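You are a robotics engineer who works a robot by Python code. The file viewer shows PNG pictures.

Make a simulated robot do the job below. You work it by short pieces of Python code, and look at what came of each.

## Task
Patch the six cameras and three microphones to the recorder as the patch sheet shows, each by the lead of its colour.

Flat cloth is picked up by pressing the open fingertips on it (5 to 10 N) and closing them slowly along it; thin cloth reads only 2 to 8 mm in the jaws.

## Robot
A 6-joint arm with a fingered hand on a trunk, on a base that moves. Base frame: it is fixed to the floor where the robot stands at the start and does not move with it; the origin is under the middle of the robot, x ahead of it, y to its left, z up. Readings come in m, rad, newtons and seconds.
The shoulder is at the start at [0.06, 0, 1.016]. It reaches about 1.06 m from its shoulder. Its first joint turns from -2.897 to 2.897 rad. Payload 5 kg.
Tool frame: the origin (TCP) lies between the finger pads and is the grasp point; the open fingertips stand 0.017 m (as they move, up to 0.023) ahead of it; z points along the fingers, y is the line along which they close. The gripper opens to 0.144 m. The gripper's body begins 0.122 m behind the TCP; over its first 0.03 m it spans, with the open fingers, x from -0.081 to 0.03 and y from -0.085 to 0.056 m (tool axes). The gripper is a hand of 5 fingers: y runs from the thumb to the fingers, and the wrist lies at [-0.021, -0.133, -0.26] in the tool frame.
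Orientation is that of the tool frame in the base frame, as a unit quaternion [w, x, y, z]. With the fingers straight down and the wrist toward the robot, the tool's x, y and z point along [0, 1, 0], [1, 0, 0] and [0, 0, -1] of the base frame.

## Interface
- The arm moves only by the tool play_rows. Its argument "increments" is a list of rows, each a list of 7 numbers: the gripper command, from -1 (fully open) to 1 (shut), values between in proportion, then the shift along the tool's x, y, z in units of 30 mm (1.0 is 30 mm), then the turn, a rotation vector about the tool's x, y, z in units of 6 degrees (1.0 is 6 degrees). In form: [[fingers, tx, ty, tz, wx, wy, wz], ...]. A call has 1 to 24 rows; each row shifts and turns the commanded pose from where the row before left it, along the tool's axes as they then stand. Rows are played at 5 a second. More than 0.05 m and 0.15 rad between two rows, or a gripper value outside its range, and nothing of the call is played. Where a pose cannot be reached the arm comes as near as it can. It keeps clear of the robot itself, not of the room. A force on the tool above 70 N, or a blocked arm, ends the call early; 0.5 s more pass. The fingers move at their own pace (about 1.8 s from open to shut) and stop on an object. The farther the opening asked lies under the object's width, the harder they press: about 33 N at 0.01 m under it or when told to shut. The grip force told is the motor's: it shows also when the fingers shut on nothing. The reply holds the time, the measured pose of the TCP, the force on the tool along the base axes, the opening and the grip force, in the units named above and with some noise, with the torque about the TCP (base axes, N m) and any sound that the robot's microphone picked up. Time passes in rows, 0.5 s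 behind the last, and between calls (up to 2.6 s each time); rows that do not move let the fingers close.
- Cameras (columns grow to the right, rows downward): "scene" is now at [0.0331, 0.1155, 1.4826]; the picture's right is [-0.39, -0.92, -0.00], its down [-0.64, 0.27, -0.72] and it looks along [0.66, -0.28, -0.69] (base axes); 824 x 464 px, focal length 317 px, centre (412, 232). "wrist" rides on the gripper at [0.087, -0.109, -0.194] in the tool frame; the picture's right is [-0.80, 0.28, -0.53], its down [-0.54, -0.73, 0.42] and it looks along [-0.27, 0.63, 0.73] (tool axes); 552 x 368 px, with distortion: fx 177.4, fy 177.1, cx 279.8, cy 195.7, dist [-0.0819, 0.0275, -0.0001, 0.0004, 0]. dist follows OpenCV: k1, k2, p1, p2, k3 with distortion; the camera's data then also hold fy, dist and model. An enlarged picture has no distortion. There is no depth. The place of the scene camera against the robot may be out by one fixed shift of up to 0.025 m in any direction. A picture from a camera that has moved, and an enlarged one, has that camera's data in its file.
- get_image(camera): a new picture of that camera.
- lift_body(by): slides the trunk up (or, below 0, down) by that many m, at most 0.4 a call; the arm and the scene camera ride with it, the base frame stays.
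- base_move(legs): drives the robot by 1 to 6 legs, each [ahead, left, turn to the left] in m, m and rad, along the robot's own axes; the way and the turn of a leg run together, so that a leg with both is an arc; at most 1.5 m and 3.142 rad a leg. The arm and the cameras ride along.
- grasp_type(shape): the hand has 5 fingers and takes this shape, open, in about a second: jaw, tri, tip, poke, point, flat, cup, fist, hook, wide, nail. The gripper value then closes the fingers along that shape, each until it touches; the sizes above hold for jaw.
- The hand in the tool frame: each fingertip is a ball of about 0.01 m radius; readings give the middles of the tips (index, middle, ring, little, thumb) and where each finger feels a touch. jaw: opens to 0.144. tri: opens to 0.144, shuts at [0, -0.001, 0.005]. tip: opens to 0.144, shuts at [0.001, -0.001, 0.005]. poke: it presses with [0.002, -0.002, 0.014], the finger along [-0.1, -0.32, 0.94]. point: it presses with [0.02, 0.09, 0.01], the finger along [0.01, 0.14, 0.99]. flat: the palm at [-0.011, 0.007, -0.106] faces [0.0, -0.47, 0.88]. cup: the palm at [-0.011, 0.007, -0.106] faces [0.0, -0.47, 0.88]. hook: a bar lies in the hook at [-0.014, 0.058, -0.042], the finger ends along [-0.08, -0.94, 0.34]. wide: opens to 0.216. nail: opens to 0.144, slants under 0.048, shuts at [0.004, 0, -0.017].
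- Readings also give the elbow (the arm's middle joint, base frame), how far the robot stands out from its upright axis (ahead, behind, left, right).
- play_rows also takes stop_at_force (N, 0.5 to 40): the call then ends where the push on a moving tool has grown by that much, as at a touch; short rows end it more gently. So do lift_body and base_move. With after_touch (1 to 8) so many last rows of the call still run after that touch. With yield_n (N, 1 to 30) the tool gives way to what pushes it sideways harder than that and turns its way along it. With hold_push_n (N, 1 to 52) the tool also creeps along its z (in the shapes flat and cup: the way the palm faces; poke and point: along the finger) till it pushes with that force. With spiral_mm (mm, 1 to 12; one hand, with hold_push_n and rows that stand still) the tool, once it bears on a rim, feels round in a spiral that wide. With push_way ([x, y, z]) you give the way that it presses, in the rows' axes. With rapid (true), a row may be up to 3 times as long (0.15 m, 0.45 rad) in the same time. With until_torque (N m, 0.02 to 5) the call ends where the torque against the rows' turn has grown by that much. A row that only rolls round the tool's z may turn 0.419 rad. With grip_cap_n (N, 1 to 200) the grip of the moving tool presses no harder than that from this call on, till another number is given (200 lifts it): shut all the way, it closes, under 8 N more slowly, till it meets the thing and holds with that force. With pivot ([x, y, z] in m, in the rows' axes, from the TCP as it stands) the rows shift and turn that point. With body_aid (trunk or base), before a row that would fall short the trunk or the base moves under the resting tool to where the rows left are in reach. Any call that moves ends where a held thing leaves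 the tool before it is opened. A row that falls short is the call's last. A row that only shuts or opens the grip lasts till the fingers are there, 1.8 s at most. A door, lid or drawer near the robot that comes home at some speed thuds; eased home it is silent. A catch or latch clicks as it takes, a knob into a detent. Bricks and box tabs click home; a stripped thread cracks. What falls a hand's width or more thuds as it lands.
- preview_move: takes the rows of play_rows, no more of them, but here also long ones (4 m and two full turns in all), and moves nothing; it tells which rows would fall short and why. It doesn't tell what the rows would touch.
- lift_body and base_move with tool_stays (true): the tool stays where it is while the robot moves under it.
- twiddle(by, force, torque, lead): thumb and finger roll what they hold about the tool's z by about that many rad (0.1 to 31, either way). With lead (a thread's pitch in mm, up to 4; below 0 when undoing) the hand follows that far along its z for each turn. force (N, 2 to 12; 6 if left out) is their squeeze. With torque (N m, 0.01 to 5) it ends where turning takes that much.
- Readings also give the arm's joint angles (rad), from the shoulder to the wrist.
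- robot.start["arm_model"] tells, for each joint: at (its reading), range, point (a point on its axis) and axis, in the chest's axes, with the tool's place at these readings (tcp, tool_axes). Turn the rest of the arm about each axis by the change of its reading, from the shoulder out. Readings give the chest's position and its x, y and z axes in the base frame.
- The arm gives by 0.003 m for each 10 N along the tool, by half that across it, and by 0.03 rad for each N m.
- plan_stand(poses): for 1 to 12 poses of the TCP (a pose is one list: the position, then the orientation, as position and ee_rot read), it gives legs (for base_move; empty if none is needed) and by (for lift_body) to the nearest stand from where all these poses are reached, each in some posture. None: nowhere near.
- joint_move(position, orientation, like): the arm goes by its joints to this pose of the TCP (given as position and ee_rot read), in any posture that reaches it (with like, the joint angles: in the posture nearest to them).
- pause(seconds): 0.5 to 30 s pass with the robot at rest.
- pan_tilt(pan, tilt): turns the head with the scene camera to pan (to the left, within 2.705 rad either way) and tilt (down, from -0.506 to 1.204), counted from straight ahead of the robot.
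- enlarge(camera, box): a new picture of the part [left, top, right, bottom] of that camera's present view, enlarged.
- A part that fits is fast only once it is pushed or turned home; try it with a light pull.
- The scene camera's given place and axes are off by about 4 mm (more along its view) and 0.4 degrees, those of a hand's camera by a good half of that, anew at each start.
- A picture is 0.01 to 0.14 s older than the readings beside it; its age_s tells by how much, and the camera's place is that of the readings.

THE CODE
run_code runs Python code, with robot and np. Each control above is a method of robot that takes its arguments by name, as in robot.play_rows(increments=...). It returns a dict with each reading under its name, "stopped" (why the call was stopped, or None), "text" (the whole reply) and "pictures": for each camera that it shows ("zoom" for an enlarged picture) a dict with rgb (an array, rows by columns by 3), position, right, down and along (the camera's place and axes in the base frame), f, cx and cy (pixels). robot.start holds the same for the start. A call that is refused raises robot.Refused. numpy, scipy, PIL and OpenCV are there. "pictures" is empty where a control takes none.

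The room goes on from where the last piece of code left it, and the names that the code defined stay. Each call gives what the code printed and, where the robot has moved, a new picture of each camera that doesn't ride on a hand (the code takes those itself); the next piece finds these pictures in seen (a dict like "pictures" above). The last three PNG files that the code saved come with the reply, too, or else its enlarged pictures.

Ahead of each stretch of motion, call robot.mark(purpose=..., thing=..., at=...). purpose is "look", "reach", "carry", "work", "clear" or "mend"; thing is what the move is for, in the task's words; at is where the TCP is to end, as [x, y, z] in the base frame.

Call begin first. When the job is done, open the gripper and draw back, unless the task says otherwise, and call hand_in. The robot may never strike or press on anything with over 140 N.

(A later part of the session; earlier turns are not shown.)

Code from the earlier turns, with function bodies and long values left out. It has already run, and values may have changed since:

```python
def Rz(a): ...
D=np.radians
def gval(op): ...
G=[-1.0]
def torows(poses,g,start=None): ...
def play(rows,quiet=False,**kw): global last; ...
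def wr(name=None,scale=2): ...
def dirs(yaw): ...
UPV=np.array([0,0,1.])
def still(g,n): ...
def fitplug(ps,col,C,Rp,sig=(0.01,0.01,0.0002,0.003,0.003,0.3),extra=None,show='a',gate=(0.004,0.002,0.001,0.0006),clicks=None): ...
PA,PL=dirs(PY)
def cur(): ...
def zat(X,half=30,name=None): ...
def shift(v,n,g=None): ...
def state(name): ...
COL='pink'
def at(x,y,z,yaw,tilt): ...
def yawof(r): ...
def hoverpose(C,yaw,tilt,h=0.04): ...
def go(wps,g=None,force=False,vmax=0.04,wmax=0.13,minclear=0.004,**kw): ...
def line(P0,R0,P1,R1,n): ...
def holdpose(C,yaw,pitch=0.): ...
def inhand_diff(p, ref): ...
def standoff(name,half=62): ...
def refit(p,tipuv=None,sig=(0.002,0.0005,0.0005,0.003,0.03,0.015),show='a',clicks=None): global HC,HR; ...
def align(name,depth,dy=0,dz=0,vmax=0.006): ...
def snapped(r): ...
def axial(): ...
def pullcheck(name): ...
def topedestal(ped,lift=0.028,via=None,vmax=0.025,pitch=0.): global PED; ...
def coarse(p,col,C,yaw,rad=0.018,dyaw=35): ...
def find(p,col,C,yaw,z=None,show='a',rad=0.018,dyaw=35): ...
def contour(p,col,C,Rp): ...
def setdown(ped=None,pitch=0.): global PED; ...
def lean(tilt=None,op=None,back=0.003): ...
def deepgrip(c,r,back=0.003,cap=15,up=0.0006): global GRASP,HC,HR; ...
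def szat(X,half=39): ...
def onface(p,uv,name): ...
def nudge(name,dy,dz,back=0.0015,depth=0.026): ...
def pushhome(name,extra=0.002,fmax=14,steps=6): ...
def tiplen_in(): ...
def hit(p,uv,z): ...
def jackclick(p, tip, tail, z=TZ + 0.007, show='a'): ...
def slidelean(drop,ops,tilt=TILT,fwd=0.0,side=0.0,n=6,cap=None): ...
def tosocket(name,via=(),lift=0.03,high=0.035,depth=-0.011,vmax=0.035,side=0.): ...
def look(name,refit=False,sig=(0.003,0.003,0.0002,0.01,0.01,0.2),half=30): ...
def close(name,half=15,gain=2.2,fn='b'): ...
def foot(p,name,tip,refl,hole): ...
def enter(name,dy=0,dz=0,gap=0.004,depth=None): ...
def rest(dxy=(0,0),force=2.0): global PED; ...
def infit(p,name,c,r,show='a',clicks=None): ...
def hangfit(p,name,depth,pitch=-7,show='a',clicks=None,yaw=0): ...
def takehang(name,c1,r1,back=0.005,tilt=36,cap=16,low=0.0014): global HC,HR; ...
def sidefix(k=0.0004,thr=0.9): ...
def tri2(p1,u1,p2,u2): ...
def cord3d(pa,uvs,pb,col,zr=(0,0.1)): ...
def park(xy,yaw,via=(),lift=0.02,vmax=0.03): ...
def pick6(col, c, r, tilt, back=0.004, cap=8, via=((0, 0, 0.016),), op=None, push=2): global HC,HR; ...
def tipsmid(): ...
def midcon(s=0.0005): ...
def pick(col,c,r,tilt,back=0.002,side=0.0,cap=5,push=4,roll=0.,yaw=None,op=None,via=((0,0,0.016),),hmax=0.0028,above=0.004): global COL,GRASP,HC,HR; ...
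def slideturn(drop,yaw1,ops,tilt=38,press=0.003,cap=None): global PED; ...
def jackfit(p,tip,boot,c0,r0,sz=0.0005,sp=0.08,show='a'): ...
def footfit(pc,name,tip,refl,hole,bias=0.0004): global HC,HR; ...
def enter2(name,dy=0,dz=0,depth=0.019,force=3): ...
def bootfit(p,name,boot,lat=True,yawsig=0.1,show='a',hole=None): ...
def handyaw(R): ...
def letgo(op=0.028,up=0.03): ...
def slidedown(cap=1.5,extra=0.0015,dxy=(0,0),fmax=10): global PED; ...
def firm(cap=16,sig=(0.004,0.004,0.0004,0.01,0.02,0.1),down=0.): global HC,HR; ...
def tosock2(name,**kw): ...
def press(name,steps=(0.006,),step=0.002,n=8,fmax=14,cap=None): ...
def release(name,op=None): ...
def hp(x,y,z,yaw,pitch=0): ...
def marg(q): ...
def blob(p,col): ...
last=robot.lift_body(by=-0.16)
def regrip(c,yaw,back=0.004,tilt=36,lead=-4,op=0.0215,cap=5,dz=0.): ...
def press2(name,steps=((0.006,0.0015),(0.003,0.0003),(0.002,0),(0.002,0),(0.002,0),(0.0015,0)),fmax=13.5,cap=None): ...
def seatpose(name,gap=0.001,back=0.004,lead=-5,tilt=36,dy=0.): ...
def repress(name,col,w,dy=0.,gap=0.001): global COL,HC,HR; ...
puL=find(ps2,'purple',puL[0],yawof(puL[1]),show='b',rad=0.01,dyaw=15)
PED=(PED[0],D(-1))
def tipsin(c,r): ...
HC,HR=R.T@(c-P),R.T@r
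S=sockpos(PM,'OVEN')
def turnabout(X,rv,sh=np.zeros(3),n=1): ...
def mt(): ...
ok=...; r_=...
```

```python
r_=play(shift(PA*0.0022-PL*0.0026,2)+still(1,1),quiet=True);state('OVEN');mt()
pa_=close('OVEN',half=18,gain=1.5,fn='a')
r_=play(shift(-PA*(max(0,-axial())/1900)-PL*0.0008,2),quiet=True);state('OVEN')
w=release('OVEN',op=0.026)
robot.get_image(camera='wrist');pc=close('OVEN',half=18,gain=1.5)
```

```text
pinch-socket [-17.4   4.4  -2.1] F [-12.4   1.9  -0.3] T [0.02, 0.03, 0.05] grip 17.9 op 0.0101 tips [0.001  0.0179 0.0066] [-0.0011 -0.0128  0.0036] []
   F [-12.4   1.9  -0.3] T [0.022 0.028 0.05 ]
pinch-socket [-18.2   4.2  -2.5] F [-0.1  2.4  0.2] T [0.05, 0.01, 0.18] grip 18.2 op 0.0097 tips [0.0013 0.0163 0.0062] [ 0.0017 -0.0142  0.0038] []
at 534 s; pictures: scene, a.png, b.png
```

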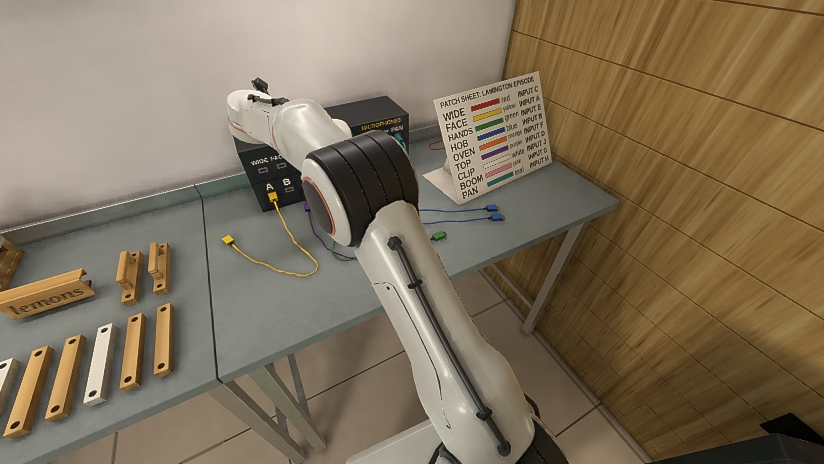

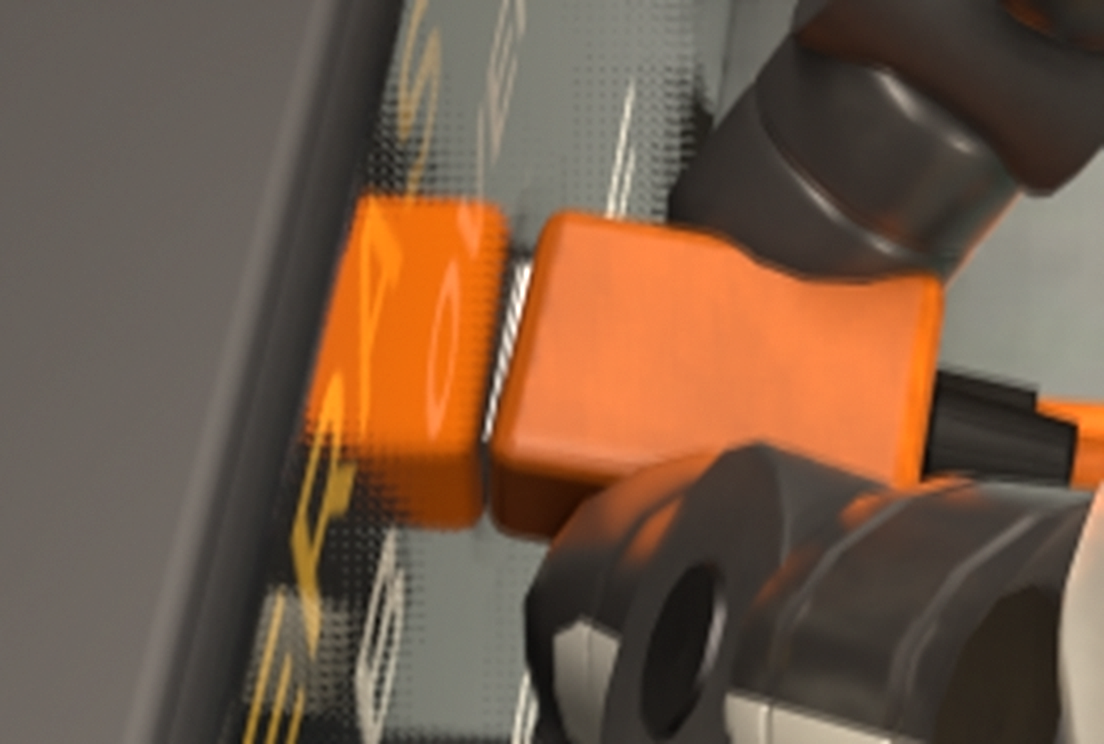

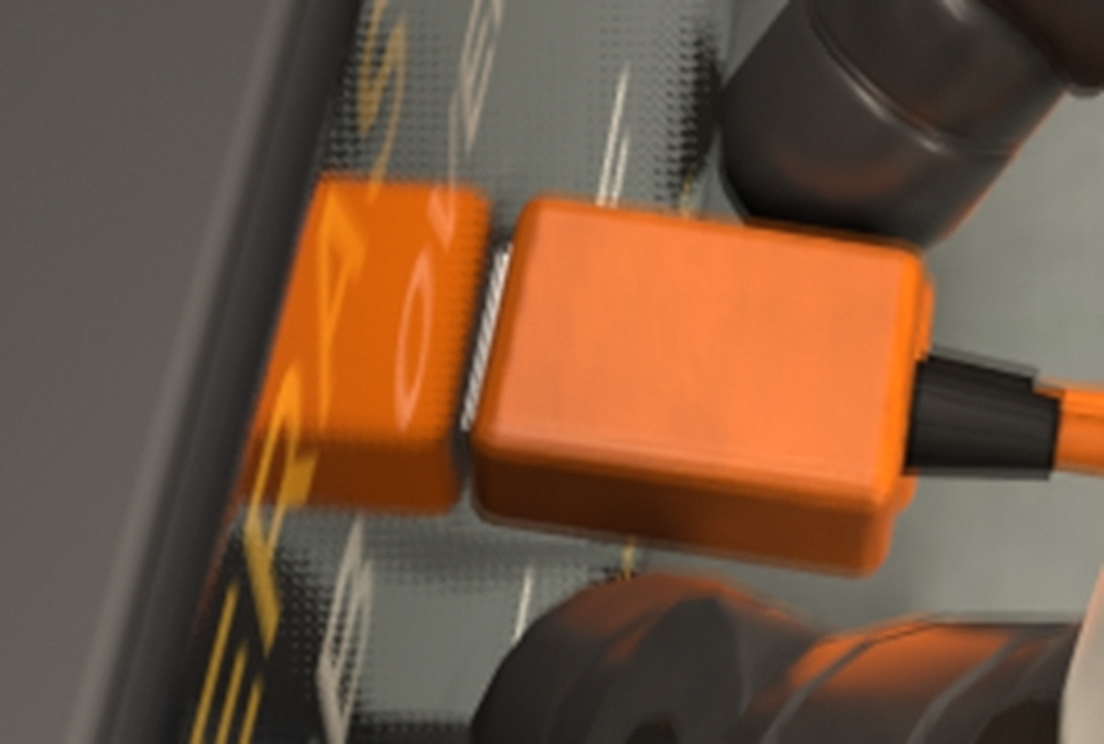

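```python
robot.mark(purpose='work',thing='orange plug in OVEN, pressed fully home',at=list(map(float,cur()[0])))
P,R=cur();tg=seatpose('OVEN',0.0009,back=0.0045,lead=-6,tilt=32,dy=0.0005)
print(((tg[0]-P)*1000).round(1))
play(torows(line(P,R,*tg,2),G[0])+still(1,2),grip_cap_n=16,quiet=True);state('OVEN')
r_=play(shift(PA*0.0072,2)+still(1,1),quiet=True);state('OVEN');mt()
pa_=close('OVEN',half=18,gain=1.5,fn='a')
```

```text
[-0.3 -2.1  2. ]
pinch-socket [-20.   -0.8  -0.1] F [-0.9 -1.2 -0.5] T [-0.05, 0.04, -0.03] grip 16.1 op 0.0149 tips [0.0007 0.0165 0.0058] [-0.0001 -0.0193  0.0046] []
pinch-socket [-15.9  -0.5  -0.3] F [-11.6  -1.2   1.5] T [-0.01, 0.05, -0.03] grip 16.1 op 0.0149 tips [0.0007 0.0165 0.0058] [-0.0023 -0.0192  0.0034] []
   F [-11.6  -1.2   1.5] T [-0.006  0.051 -0.03 ]
at 537 s; pictures: scene, a.png
```

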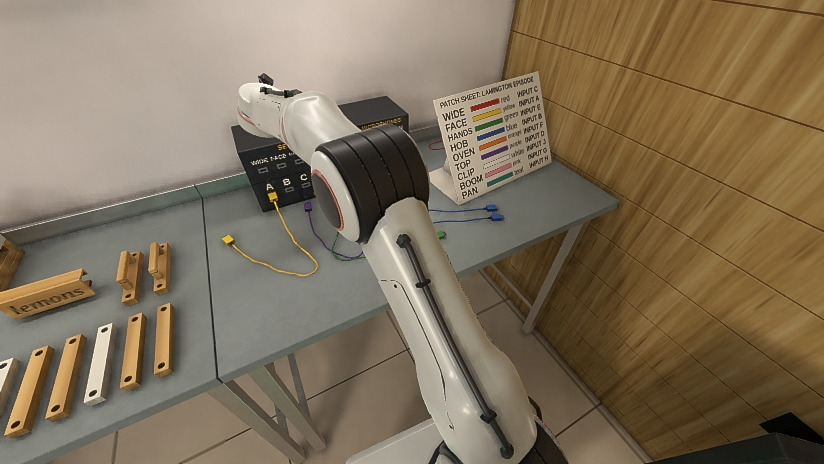

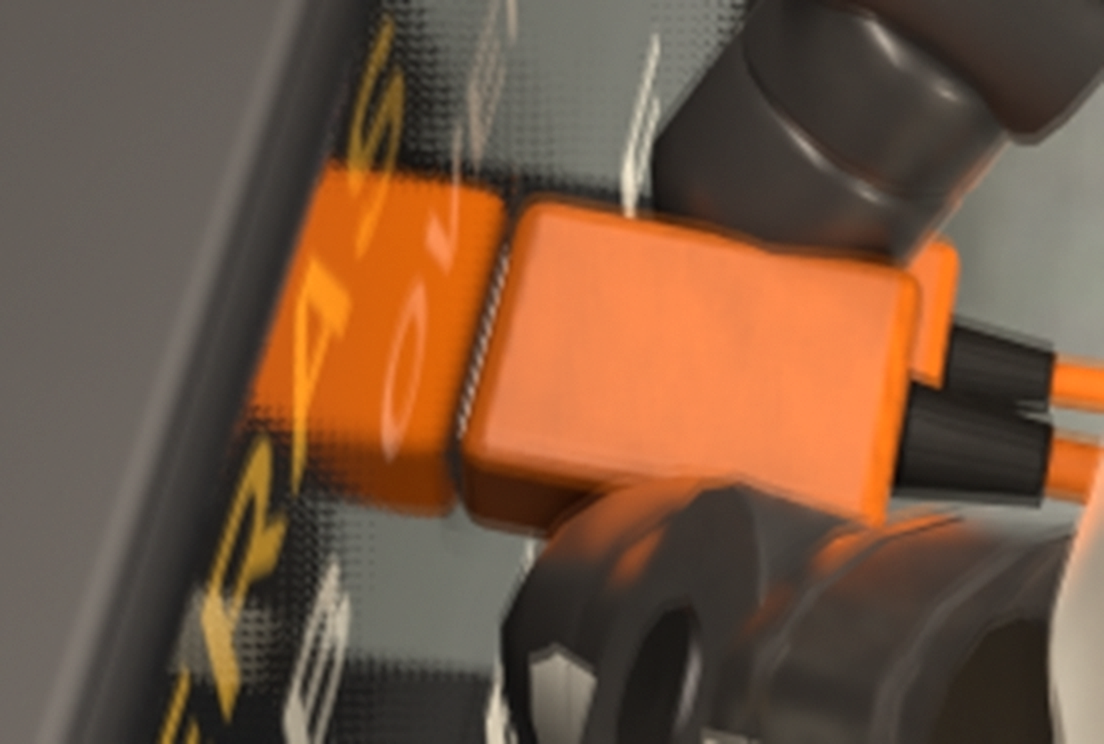

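```python
r_=play(shift(-PA*(max(0,-axial())/1900),2),quiet=True);state('OVEN')
w=release('OVEN',op=0.026)
hv=hoverpose(puL[0],yawof(puL[1])+D(-5),D(36),0.035)
robot.mark(purpose='reach',thing='purple plug on the table',at=list(map(float,hv[0])))
r=go([w,at(0.80,0.11,1.01,-3,34),at(0.795,0.14,0.95,-8,36),hv],g=gval(0.026),vmax=0.03)
robot.get_image(camera='wrist');p=zat(puL[0],35);puL=find(p,'purple',puL[0],yawof(puL[1]),show='a',rad=0.01,dyaw=15)
ps2=szat([0.765,0.35,0.866],24);y2=find(ps2,'yellow',np.array([0.765,0.35,0]),D(33),show='b');wr('c')
```

```text
pinch-socket [-17.3   1.1   0.7] F [-0.7 -1.5  1.1] T [-0.05, -0.01, 0.02] grip 16.0 op 0.0153 tips [0.0007 0.0165 0.0058] [ 0.     -0.0196  0.0041] []
ikerr 0.0000 maxdj 0.08 q [-0.47  0.75  0.    1.26 -1.36  1.49  2.33] j2min 0.57 {'panel': (0.011, 'ttip', 0), 'table': (0.052, 'iDIP', 9)}
t 541.7 | position [0.7961, 0.1409, 0.9091] | ee_rot [0.023, 0.949, -0.069, 0.308] | ft_force [-0.8, -0.6, 0.0] | ft_torque [0.02, 0.01, -0.04] | opening 0.0273 | finger_force 0.0 | joint angles [-0.468, 0.747, 0.0, 1.269, -1.361, 1.487, 2.34]
   > joints allow a turn about the tool's z of: [1.571, -1.745]
   tips [0.0017, 0.0244, 0.0057] [0.0003, -0.0233, 0.0035] stopped: None
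   coarse score 0.78 moved mm [ 0.9 -2.   0. ]
purple centre [0.8197 0.1268 0.866 ] yaw,pitch(down+),roll [-4.4  0.  -0. ] n [392] rms mm [0.13] moved mm [ 0.1 -0.2 -0. ]
   coarse score 0.90 moved mm [-2.9 -5.2  0. ]
yellow centre [0.7621 0.3448 0.866 ] yaw,pitch(down+),roll [26.7  0.   0. ] n [483] rms mm [0.17] moved mm [ 0. -0.  0.]
at 542 s; pictures: scene, a.png, b.png, c.png
```

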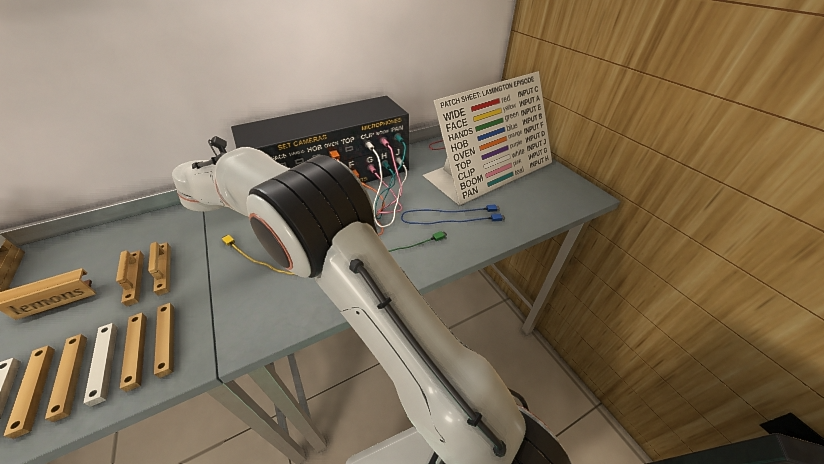

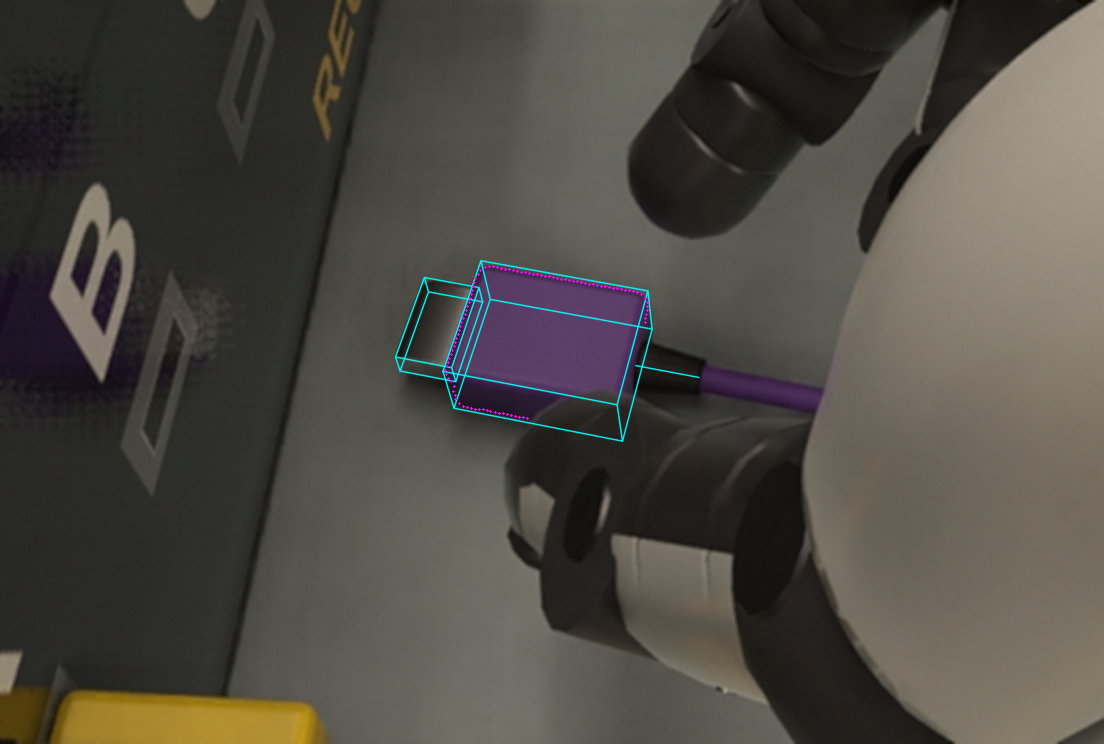

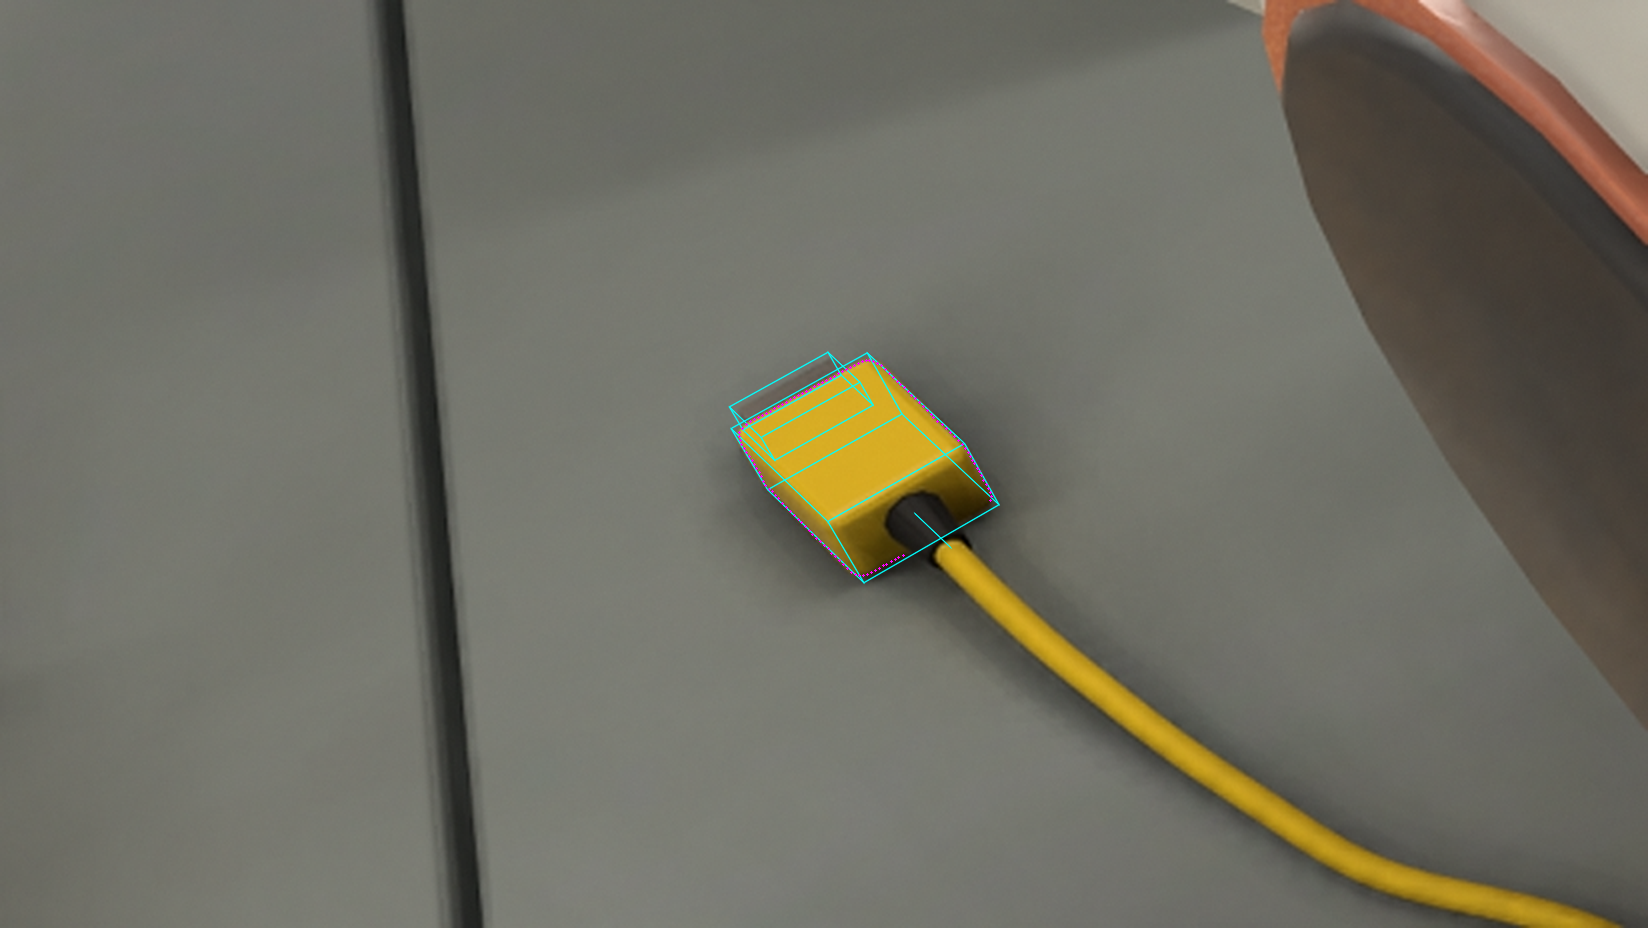

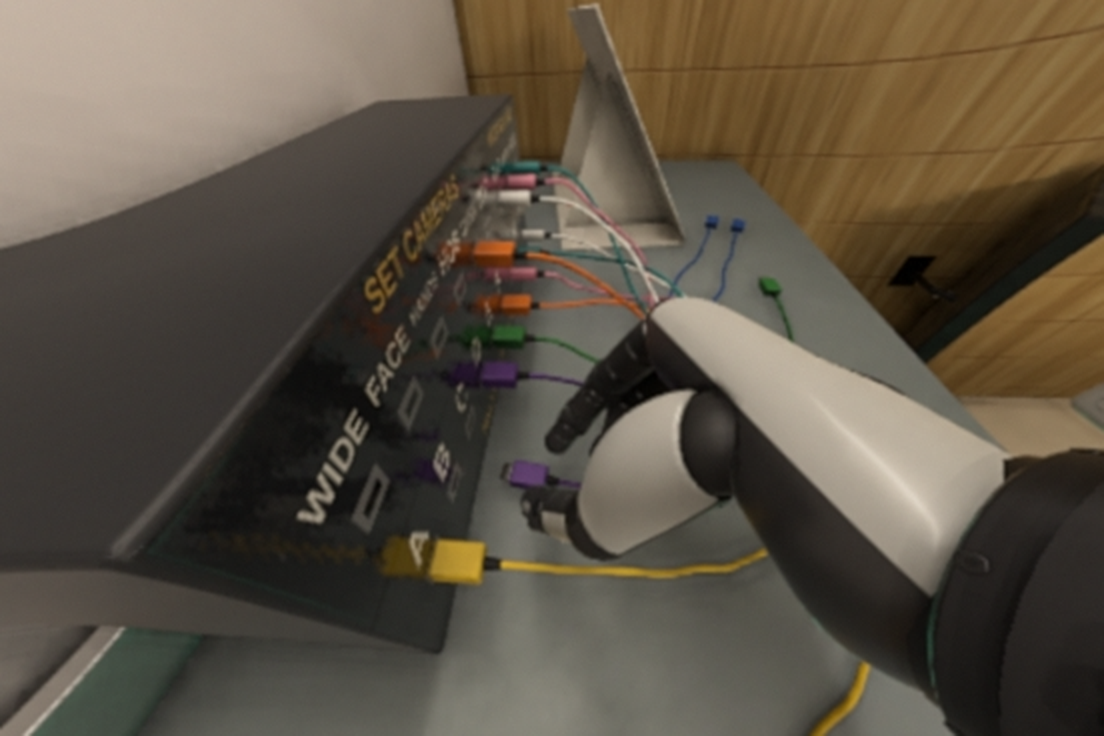

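```python
pick('purple',puL[0],puL[1],D(36),back=0.004,cap=6,op=0.026,yaw=yawof(puL[1])+D(-4))
P,R=cur();p=topedestal(y2,lift=0.04,via=[hp(0.79,0.19,0.945,5),hp(0.762,0.31,0.93,23)],vmax=0.026)
```

```text
ikerr 0.0000 maxdj 0.02 q [-0.44  0.8   0.    1.25 -1.36  1.44  2.37] j2min 0.76 {'panel': (0.03, 'ttip', 3), 'table': (0.023, 'iDIP', 3)}
   tips [[0.8138, 0.1011, 0.8732], [0.8186, 0.1486, 0.8742]] touch [(4, [0.8205, 0.1505, 0.8591])]
   pinch height 0.0132 xy error [ 0.8 -1. ]
   tips [[0.8142, 0.1105, 0.8739], [0.8185, 0.1459, 0.8758]] touch [(0, [0.8143, 0.1181, 0.8724]), (4, [0.8188, 0.1402, 0.8699])]
   grip 6.2 [0.0011, 0.0166, 0.0064] [0.0014, -0.0191, 0.0042]
purple centre [0.8198 0.1269 0.8658] yaw,pitch(down+),roll [-4.  -1.8  0.1] n [406] rms mm [0.25] moved mm [ 0.1  0.2 -0.1]
   tips mid in plug [-3.1  0.9  8.9]
ikerr 0.0000 maxdj 0.04 q [-0.69  0.7   0.    1.38 -1.32  1.18  2.3 ] j2min 0.62 {'panel': (0.029, 'ttip', 0), 'table': (0.03, 'iDIP', 0)}
t 549.2 | position [0.756, 0.3408, 0.893] | ee_rot [-0.055, 0.938, 0.184, 0.288] | ft_force [0.4, -1.3, -0.7] | ft_torque [0.01, 0.01, -0.03] | opening 0.0133 | finger_force 3.0 | joint angles [-0.684, 0.698, 0.0, 1.382, -1.323, 1.171, 2.306]
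   > touch: [[-0.0019, 0.0107, 0.009], -, -, -, [0.0009, -0.01, 0.0072]]
   > joints allow a turn about the tool's z of: [2.094, -1.396]
   tips [0.0003, 0.0184, 0.0056] [0.0014, -0.0191, 0.0042] stopped: None
   tips [[0.7661, 0.325, 0.8886], [0.7521, 0.3598, 0.8903]] touch [(0, [0.7633, 0.3322, 0.8845]), (4, [0.7567, 0.3519, 0.8875])]
   over pedestal by mm [ 0.7 -0.7  2.6]
at 549 s; pictures: scene, a.png
```

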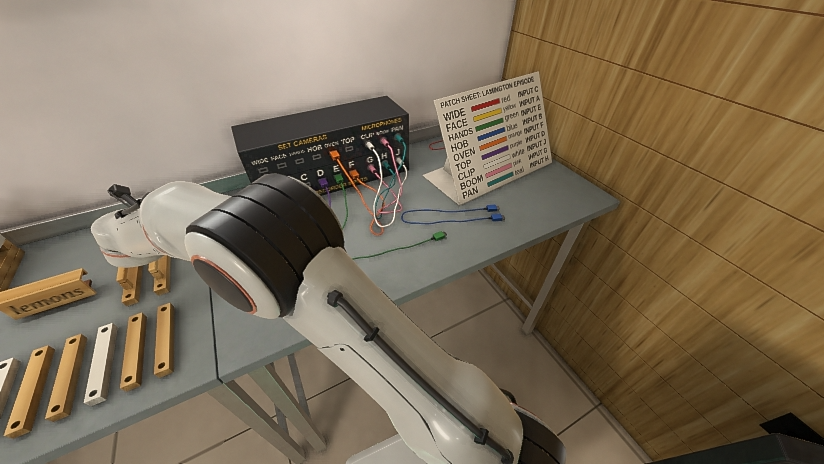

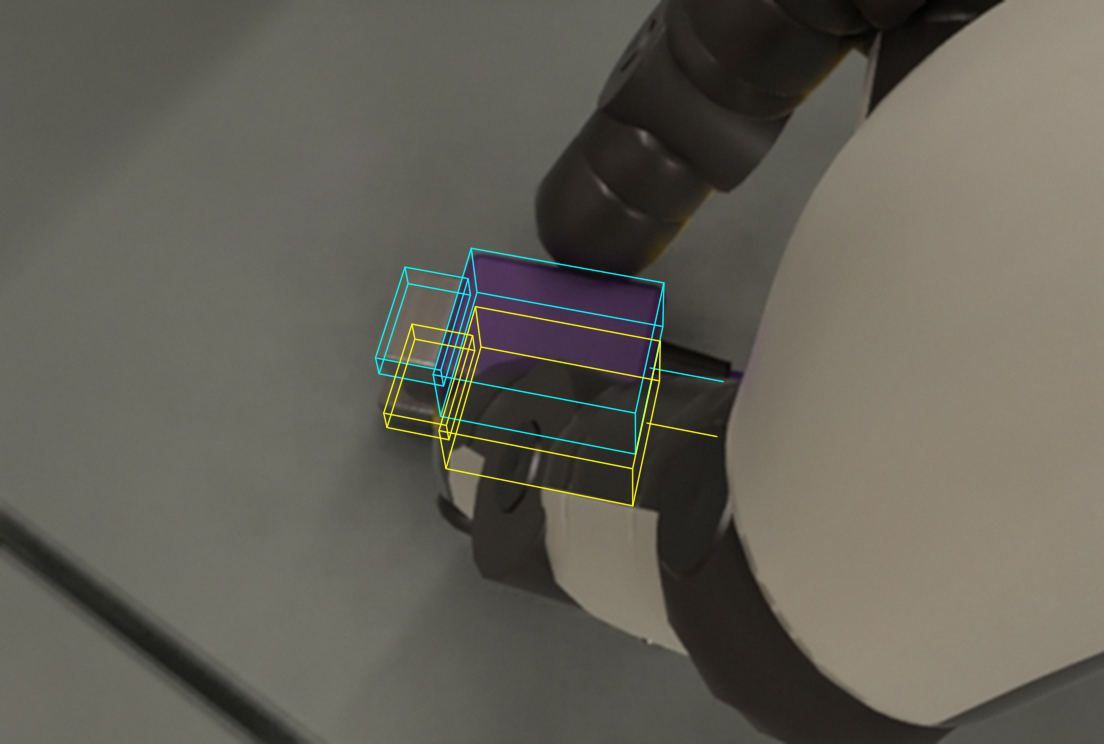

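```python
h=slidedown(cap=1.5,extra=0.0012,dxy=(0.0005,-0.001));print(last['fingertips'][0],last['fingertips'][4],last['opening'])
robot.get_image(camera='wrist');p=zat(PED[0]+0.006*dirs(PED[1])[0],28);P,R=cur();m=tipsmid()
c,r=fitplug(p,COL,np.r_[(m+0.004*dirs(PED[1])[0])[:2],0.878],Rz(PED[1]),sig=(0.004,0.003,0.0004,0.03,0.03,0.1),extra=midcon(0.001),gate=(0.003,0.0015,0.0007),show='b');tipsin(c,r);wr('a')
```

```text
tips [[0.7665, 0.3288, 0.8766], [0.7525, 0.3609, 0.8771]] touch [(0, [0.763, 0.3344, 0.8751]), (4, [0.7552, 0.3533, 0.8766])]
   stopped False F [0.9, 0.1, 0.8] grip 1.4 tips above axis mm -1.2
[0.0014, 0.0156, 0.0057] [0.001, -0.0194, 0.0048] 0.0115
purple centre [0.7622 0.3456 0.8779] yaw,pitch(down+),roll [28.1 -2.1  0.7] n [557] rms mm [0.12] moved mm [-0.7 -1.1 -0.1]
   tips in plug (index, thumb) [[-4.7, -16.3, -0.8], [-2.0, 18.6, -0.9]] grip 1.4
at 551 s; pictures: scene, b.png, a.png
```

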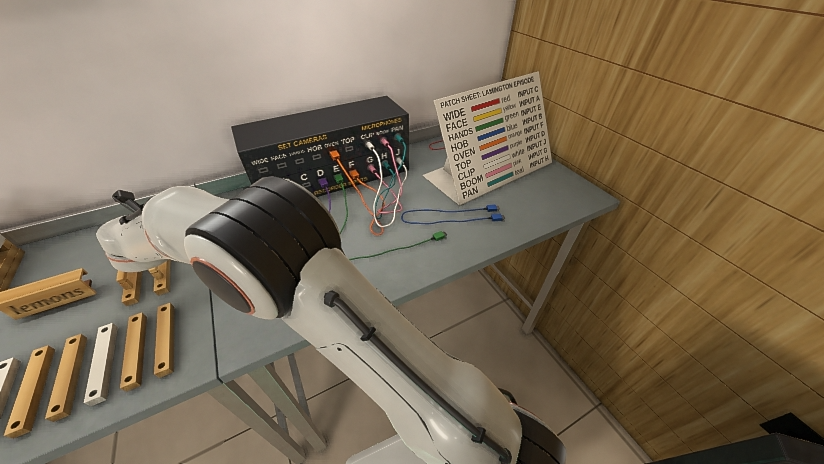

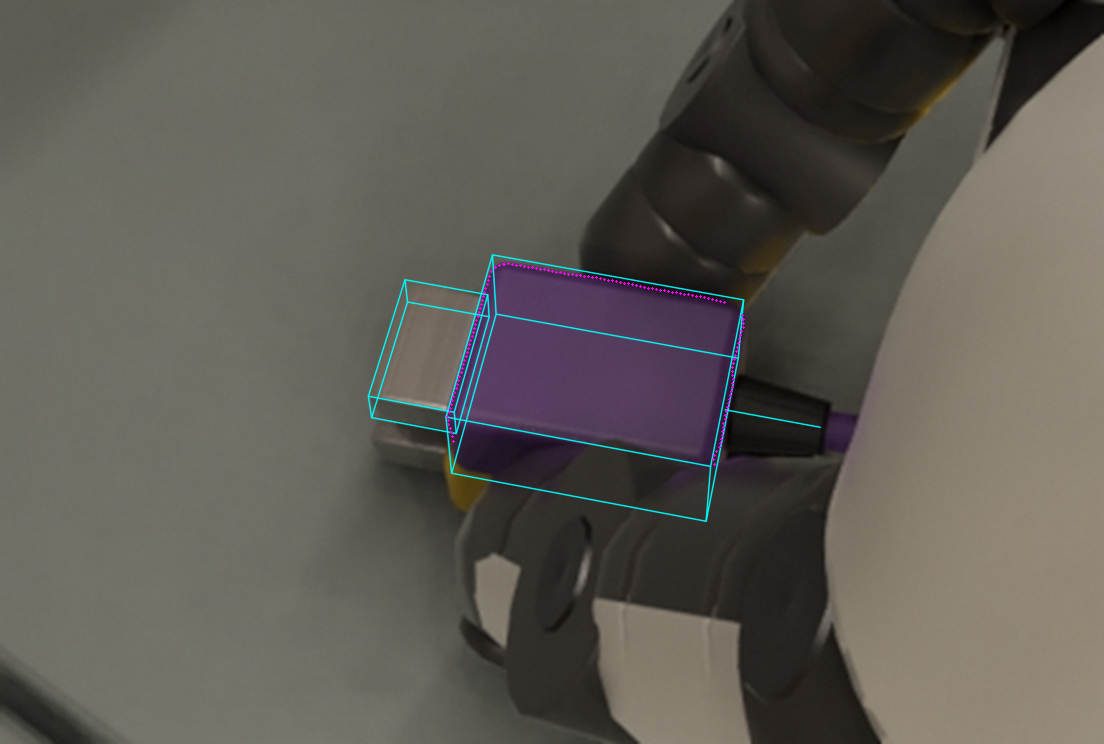

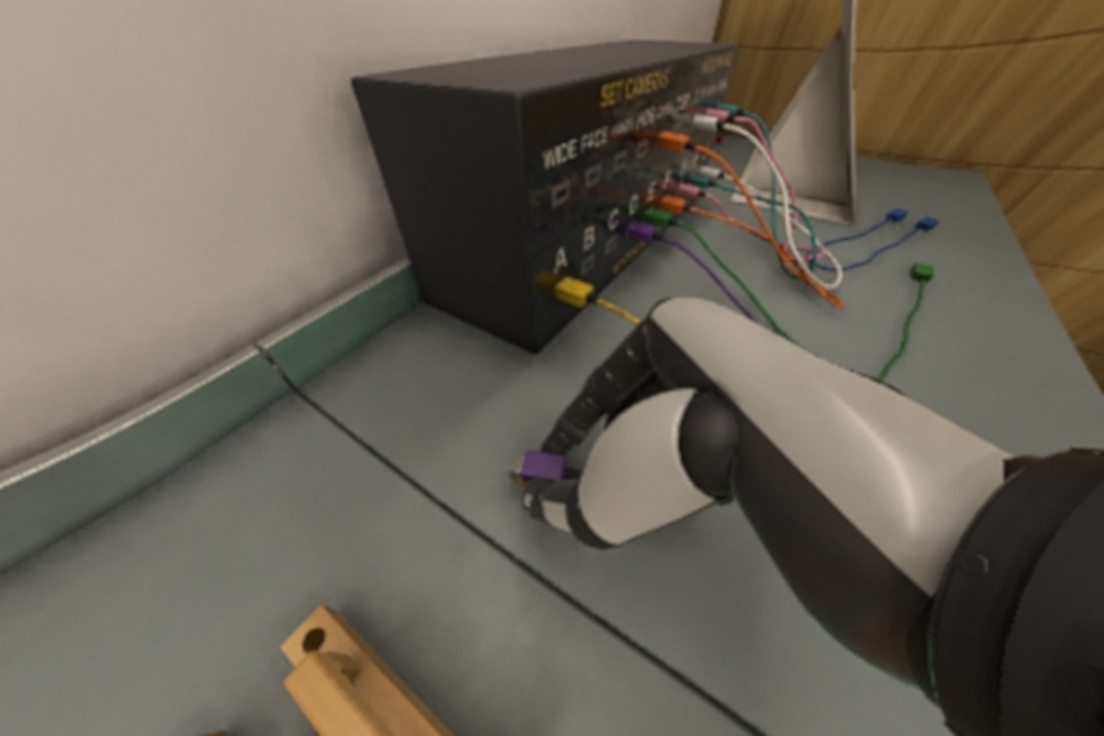

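```python
def refresh(c,r,lead=-6,back=0.0038,tilt=35,cap=16):
    global HC,HR,PED
    regrip(c,yawof(r),back=back,tilt=tilt,lead=lead,op=0.021,cap=6,dz=0.0002)
    robot.get_image(camera='wrist');p=zat(c+0.006*r[:,0],26);P,R=cur()
    c,r=fitplug(p,COL,c,Rz(yawof(r)),sig=(0.005,0.003,0.0004,0.02,0.03,0.12),extra=midcon(0.001),gate=(0.003,0.0015,0.0007),show='b');tipsin(c,r)
    HC,HR=R.T@(c-P),R.T@r;PED=(np.r_[c[:2],PED[0][2]],yawof(r));return c,r
c,r=refresh(c,r)
```

```text
ikerr 0.0000 maxdj 0.01 q [-0.69  0.71  0.    1.4  -1.34  1.15  2.36] j2min 0.71 {'table': (0.023, 'iDIP', 0)}
   tips [[0.7665, 0.3257, 0.8775], [0.7508, 0.3605, 0.8783]] touch [(0, [0.7617, 0.3316, 0.8782]), (4, [0.7572, 0.3534, 0.8784])]
   F [0.2, 0.0, -0.4] grip 5.9 [0.001, 0.0181, 0.0059] [0.0003, -0.02, 0.0044]
purple centre [0.7622 0.3446 0.8784] yaw,pitch(down+),roll [37.6  3.  -0.5] n [594] rms mm [0.16] moved mm [-0.5 -0.9  0.6]
   tips in plug (index, thumb) [[-8.5, -17.0, -1.4], [0.2, 20.1, 0.1]] grip 5.9
at 553 s; pictures: scene, b.png
```

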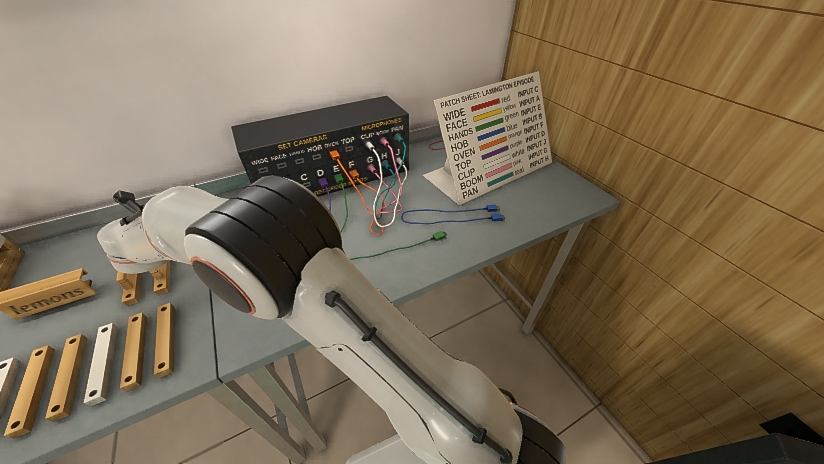

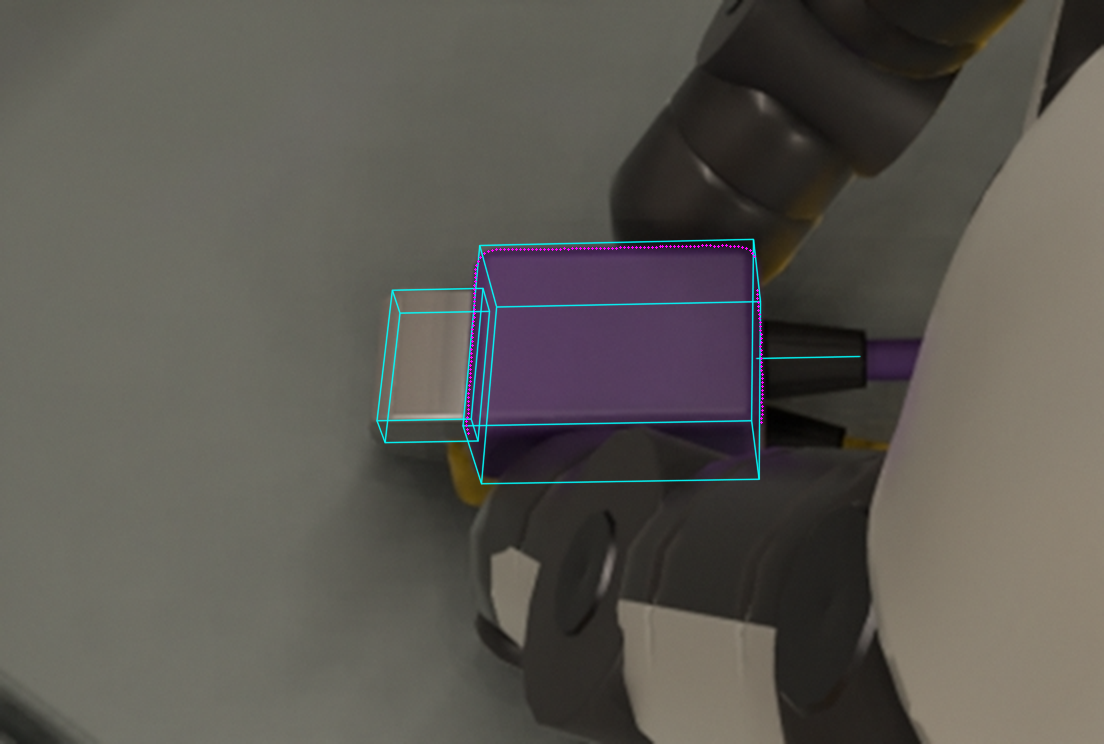

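```python
c,r=refresh(c,r,lead=-6)
st_=(np.array(last['fingertips'])[[0,4]]@cur()[1].T+cur()[0]-c)@r
if abs(st_[1,0]-st_[0,0]-0.003)<0.0035:
    p,c,r=firm(cap=16);tipsin(c,r)
    p,c,r=tosock2('TOP',lift=0.04,high=0.012,via=[hp(0.76,0.22,0.99,20),hp(0.78,0.06,1.055,8),hp(0.812,-0.02,1.045,5)],depth=-0.008,vmax=0.035);tipsin(c,r)
```

```text
ikerr 0.0000 maxdj 0.11 q [-0.65  0.64  0.    1.52 -1.35  0.93  2.37] j2min 0.64 {'table': (0.024, 'iDIP', 0)}
   tips [[0.7702, 0.326, 0.8783], [0.7492, 0.3579, 0.8791]] touch [(0, [0.7637, 0.3319, 0.8782]), (4, [0.7557, 0.3514, 0.8791])]
   F [-0.4, -0.6, -0.4] grip 5.9 [0.001, 0.0181, 0.0059] [0.0003, -0.02, 0.0044]
purple centre [0.7633 0.3446 0.8787] yaw,pitch(down+),roll [44.5  0.5 -0.4] n [592] rms mm [0.09] moved mm [ 0.9 -0.6  0.2]
   tips in plug (index, thumb) [[-7.8, -17.7, -0.1], [-0.6, 19.7, 1.1]] grip 5.9
at 556 s; pictures: scene, b.png
```

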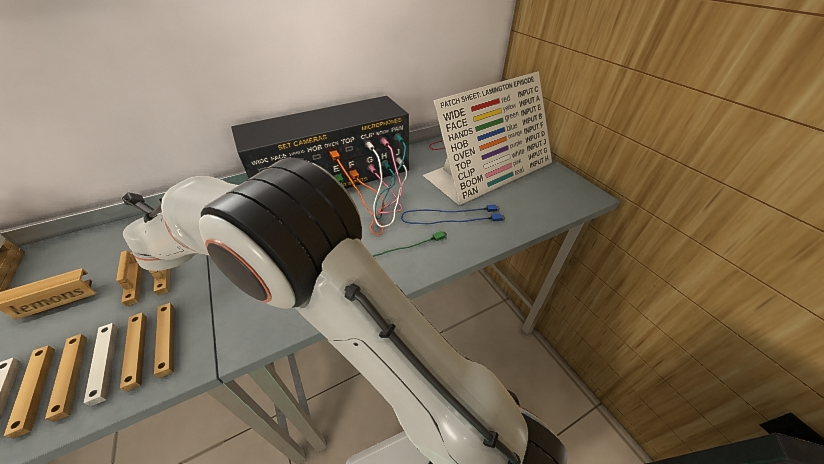

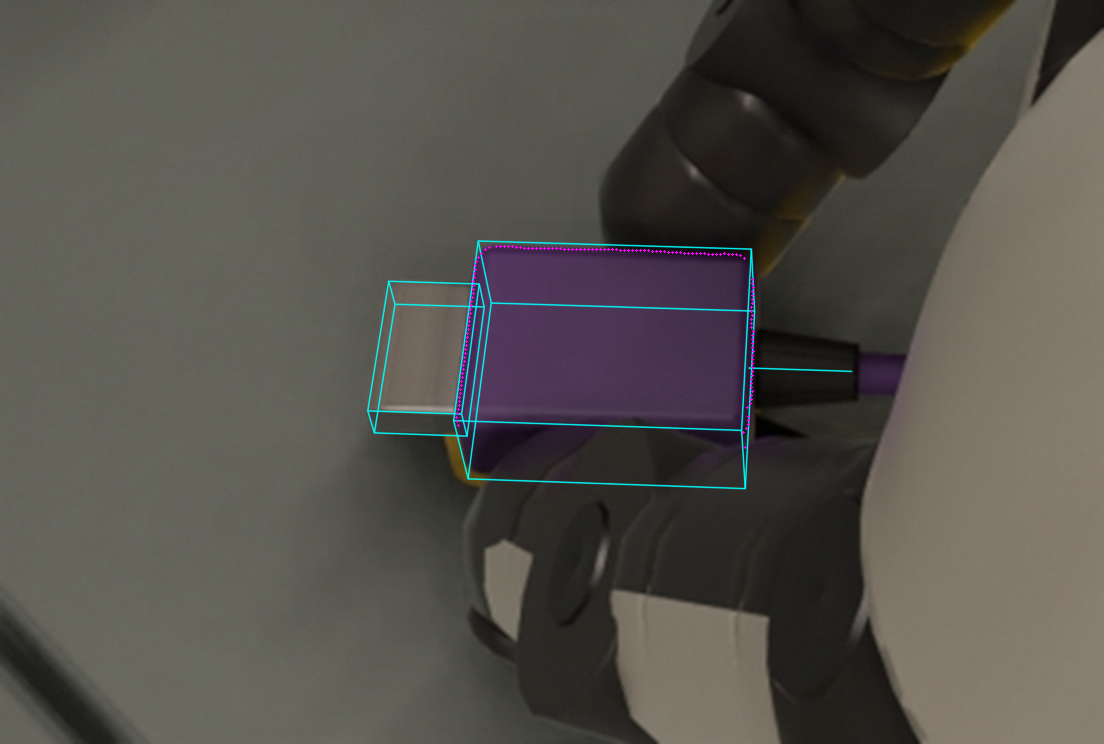

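```python
p,c,r=firm(cap=14);tipsin(c,r)
p,c,r=tosock2('TOP',lift=0.04,high=0.012,via=[hp(0.76,0.22,0.99,25),hp(0.78,0.06,1.055,10),hp(0.812,-0.02,1.045,5)],depth=-0.008,vmax=0.035);tipsin(c,r)
```

```text
grip 14.1 F [0.1, 0.1, 0.6]
purple centre [0.7637 0.3441 0.8785] yaw,pitch(down+),roll [43.3  0.5 -0.1] n [577] rms mm [0.11] moved mm [ 0.  -1.7  0.5]
   tips mid in plug [-4.3  1.3  0.7] in-hand tilt 35.1
   tips in plug (index, thumb) [[-6.8, -16.4, 0.1], [-1.8, 19.1, 1.4]] grip 14.1
ikerr 0.0000 maxdj 0.07 q [-0.19  0.59  0.    1.29 -1.29  1.3   2.12] j2min 0.40 {'panel': (0.02, 'ttip', 15), 'table': (0.039, 'iDIP', 0)}
None
pinch-socket [-33.9   2.   -0.3] F [ 0.7 -0.1 -0.2] T [-0.02, -0.06, -0.04] grip 14.0 op 0.015 tips [0.0017 0.0173 0.0044] [-0.0001 -0.0186  0.004 ] []
panel fit at TOP back -0.1 left 1.2 mm, yaw 5.02 deg, corr 0.28
tip-socket mm [-7.   0.2 -0.7]
grip 14.0
purple centre [ 0.8438 -0.0293  0.995 ] yaw,pitch(down+),roll [ 4.2 -0.1 -1.4] n [427] rms mm [0.12] moved mm [-0.2  0.1  0.3]
[-7.2 -0.1 -0.3] [-0.9 -0.1 -1.4]
   tips in plug (index, thumb) [[-7.1, -16.6, 1.3], [-2.0, 18.9, 1.6]] grip 14.0
at 560 s; pictures: scene, c.png, a.png, b.png
```

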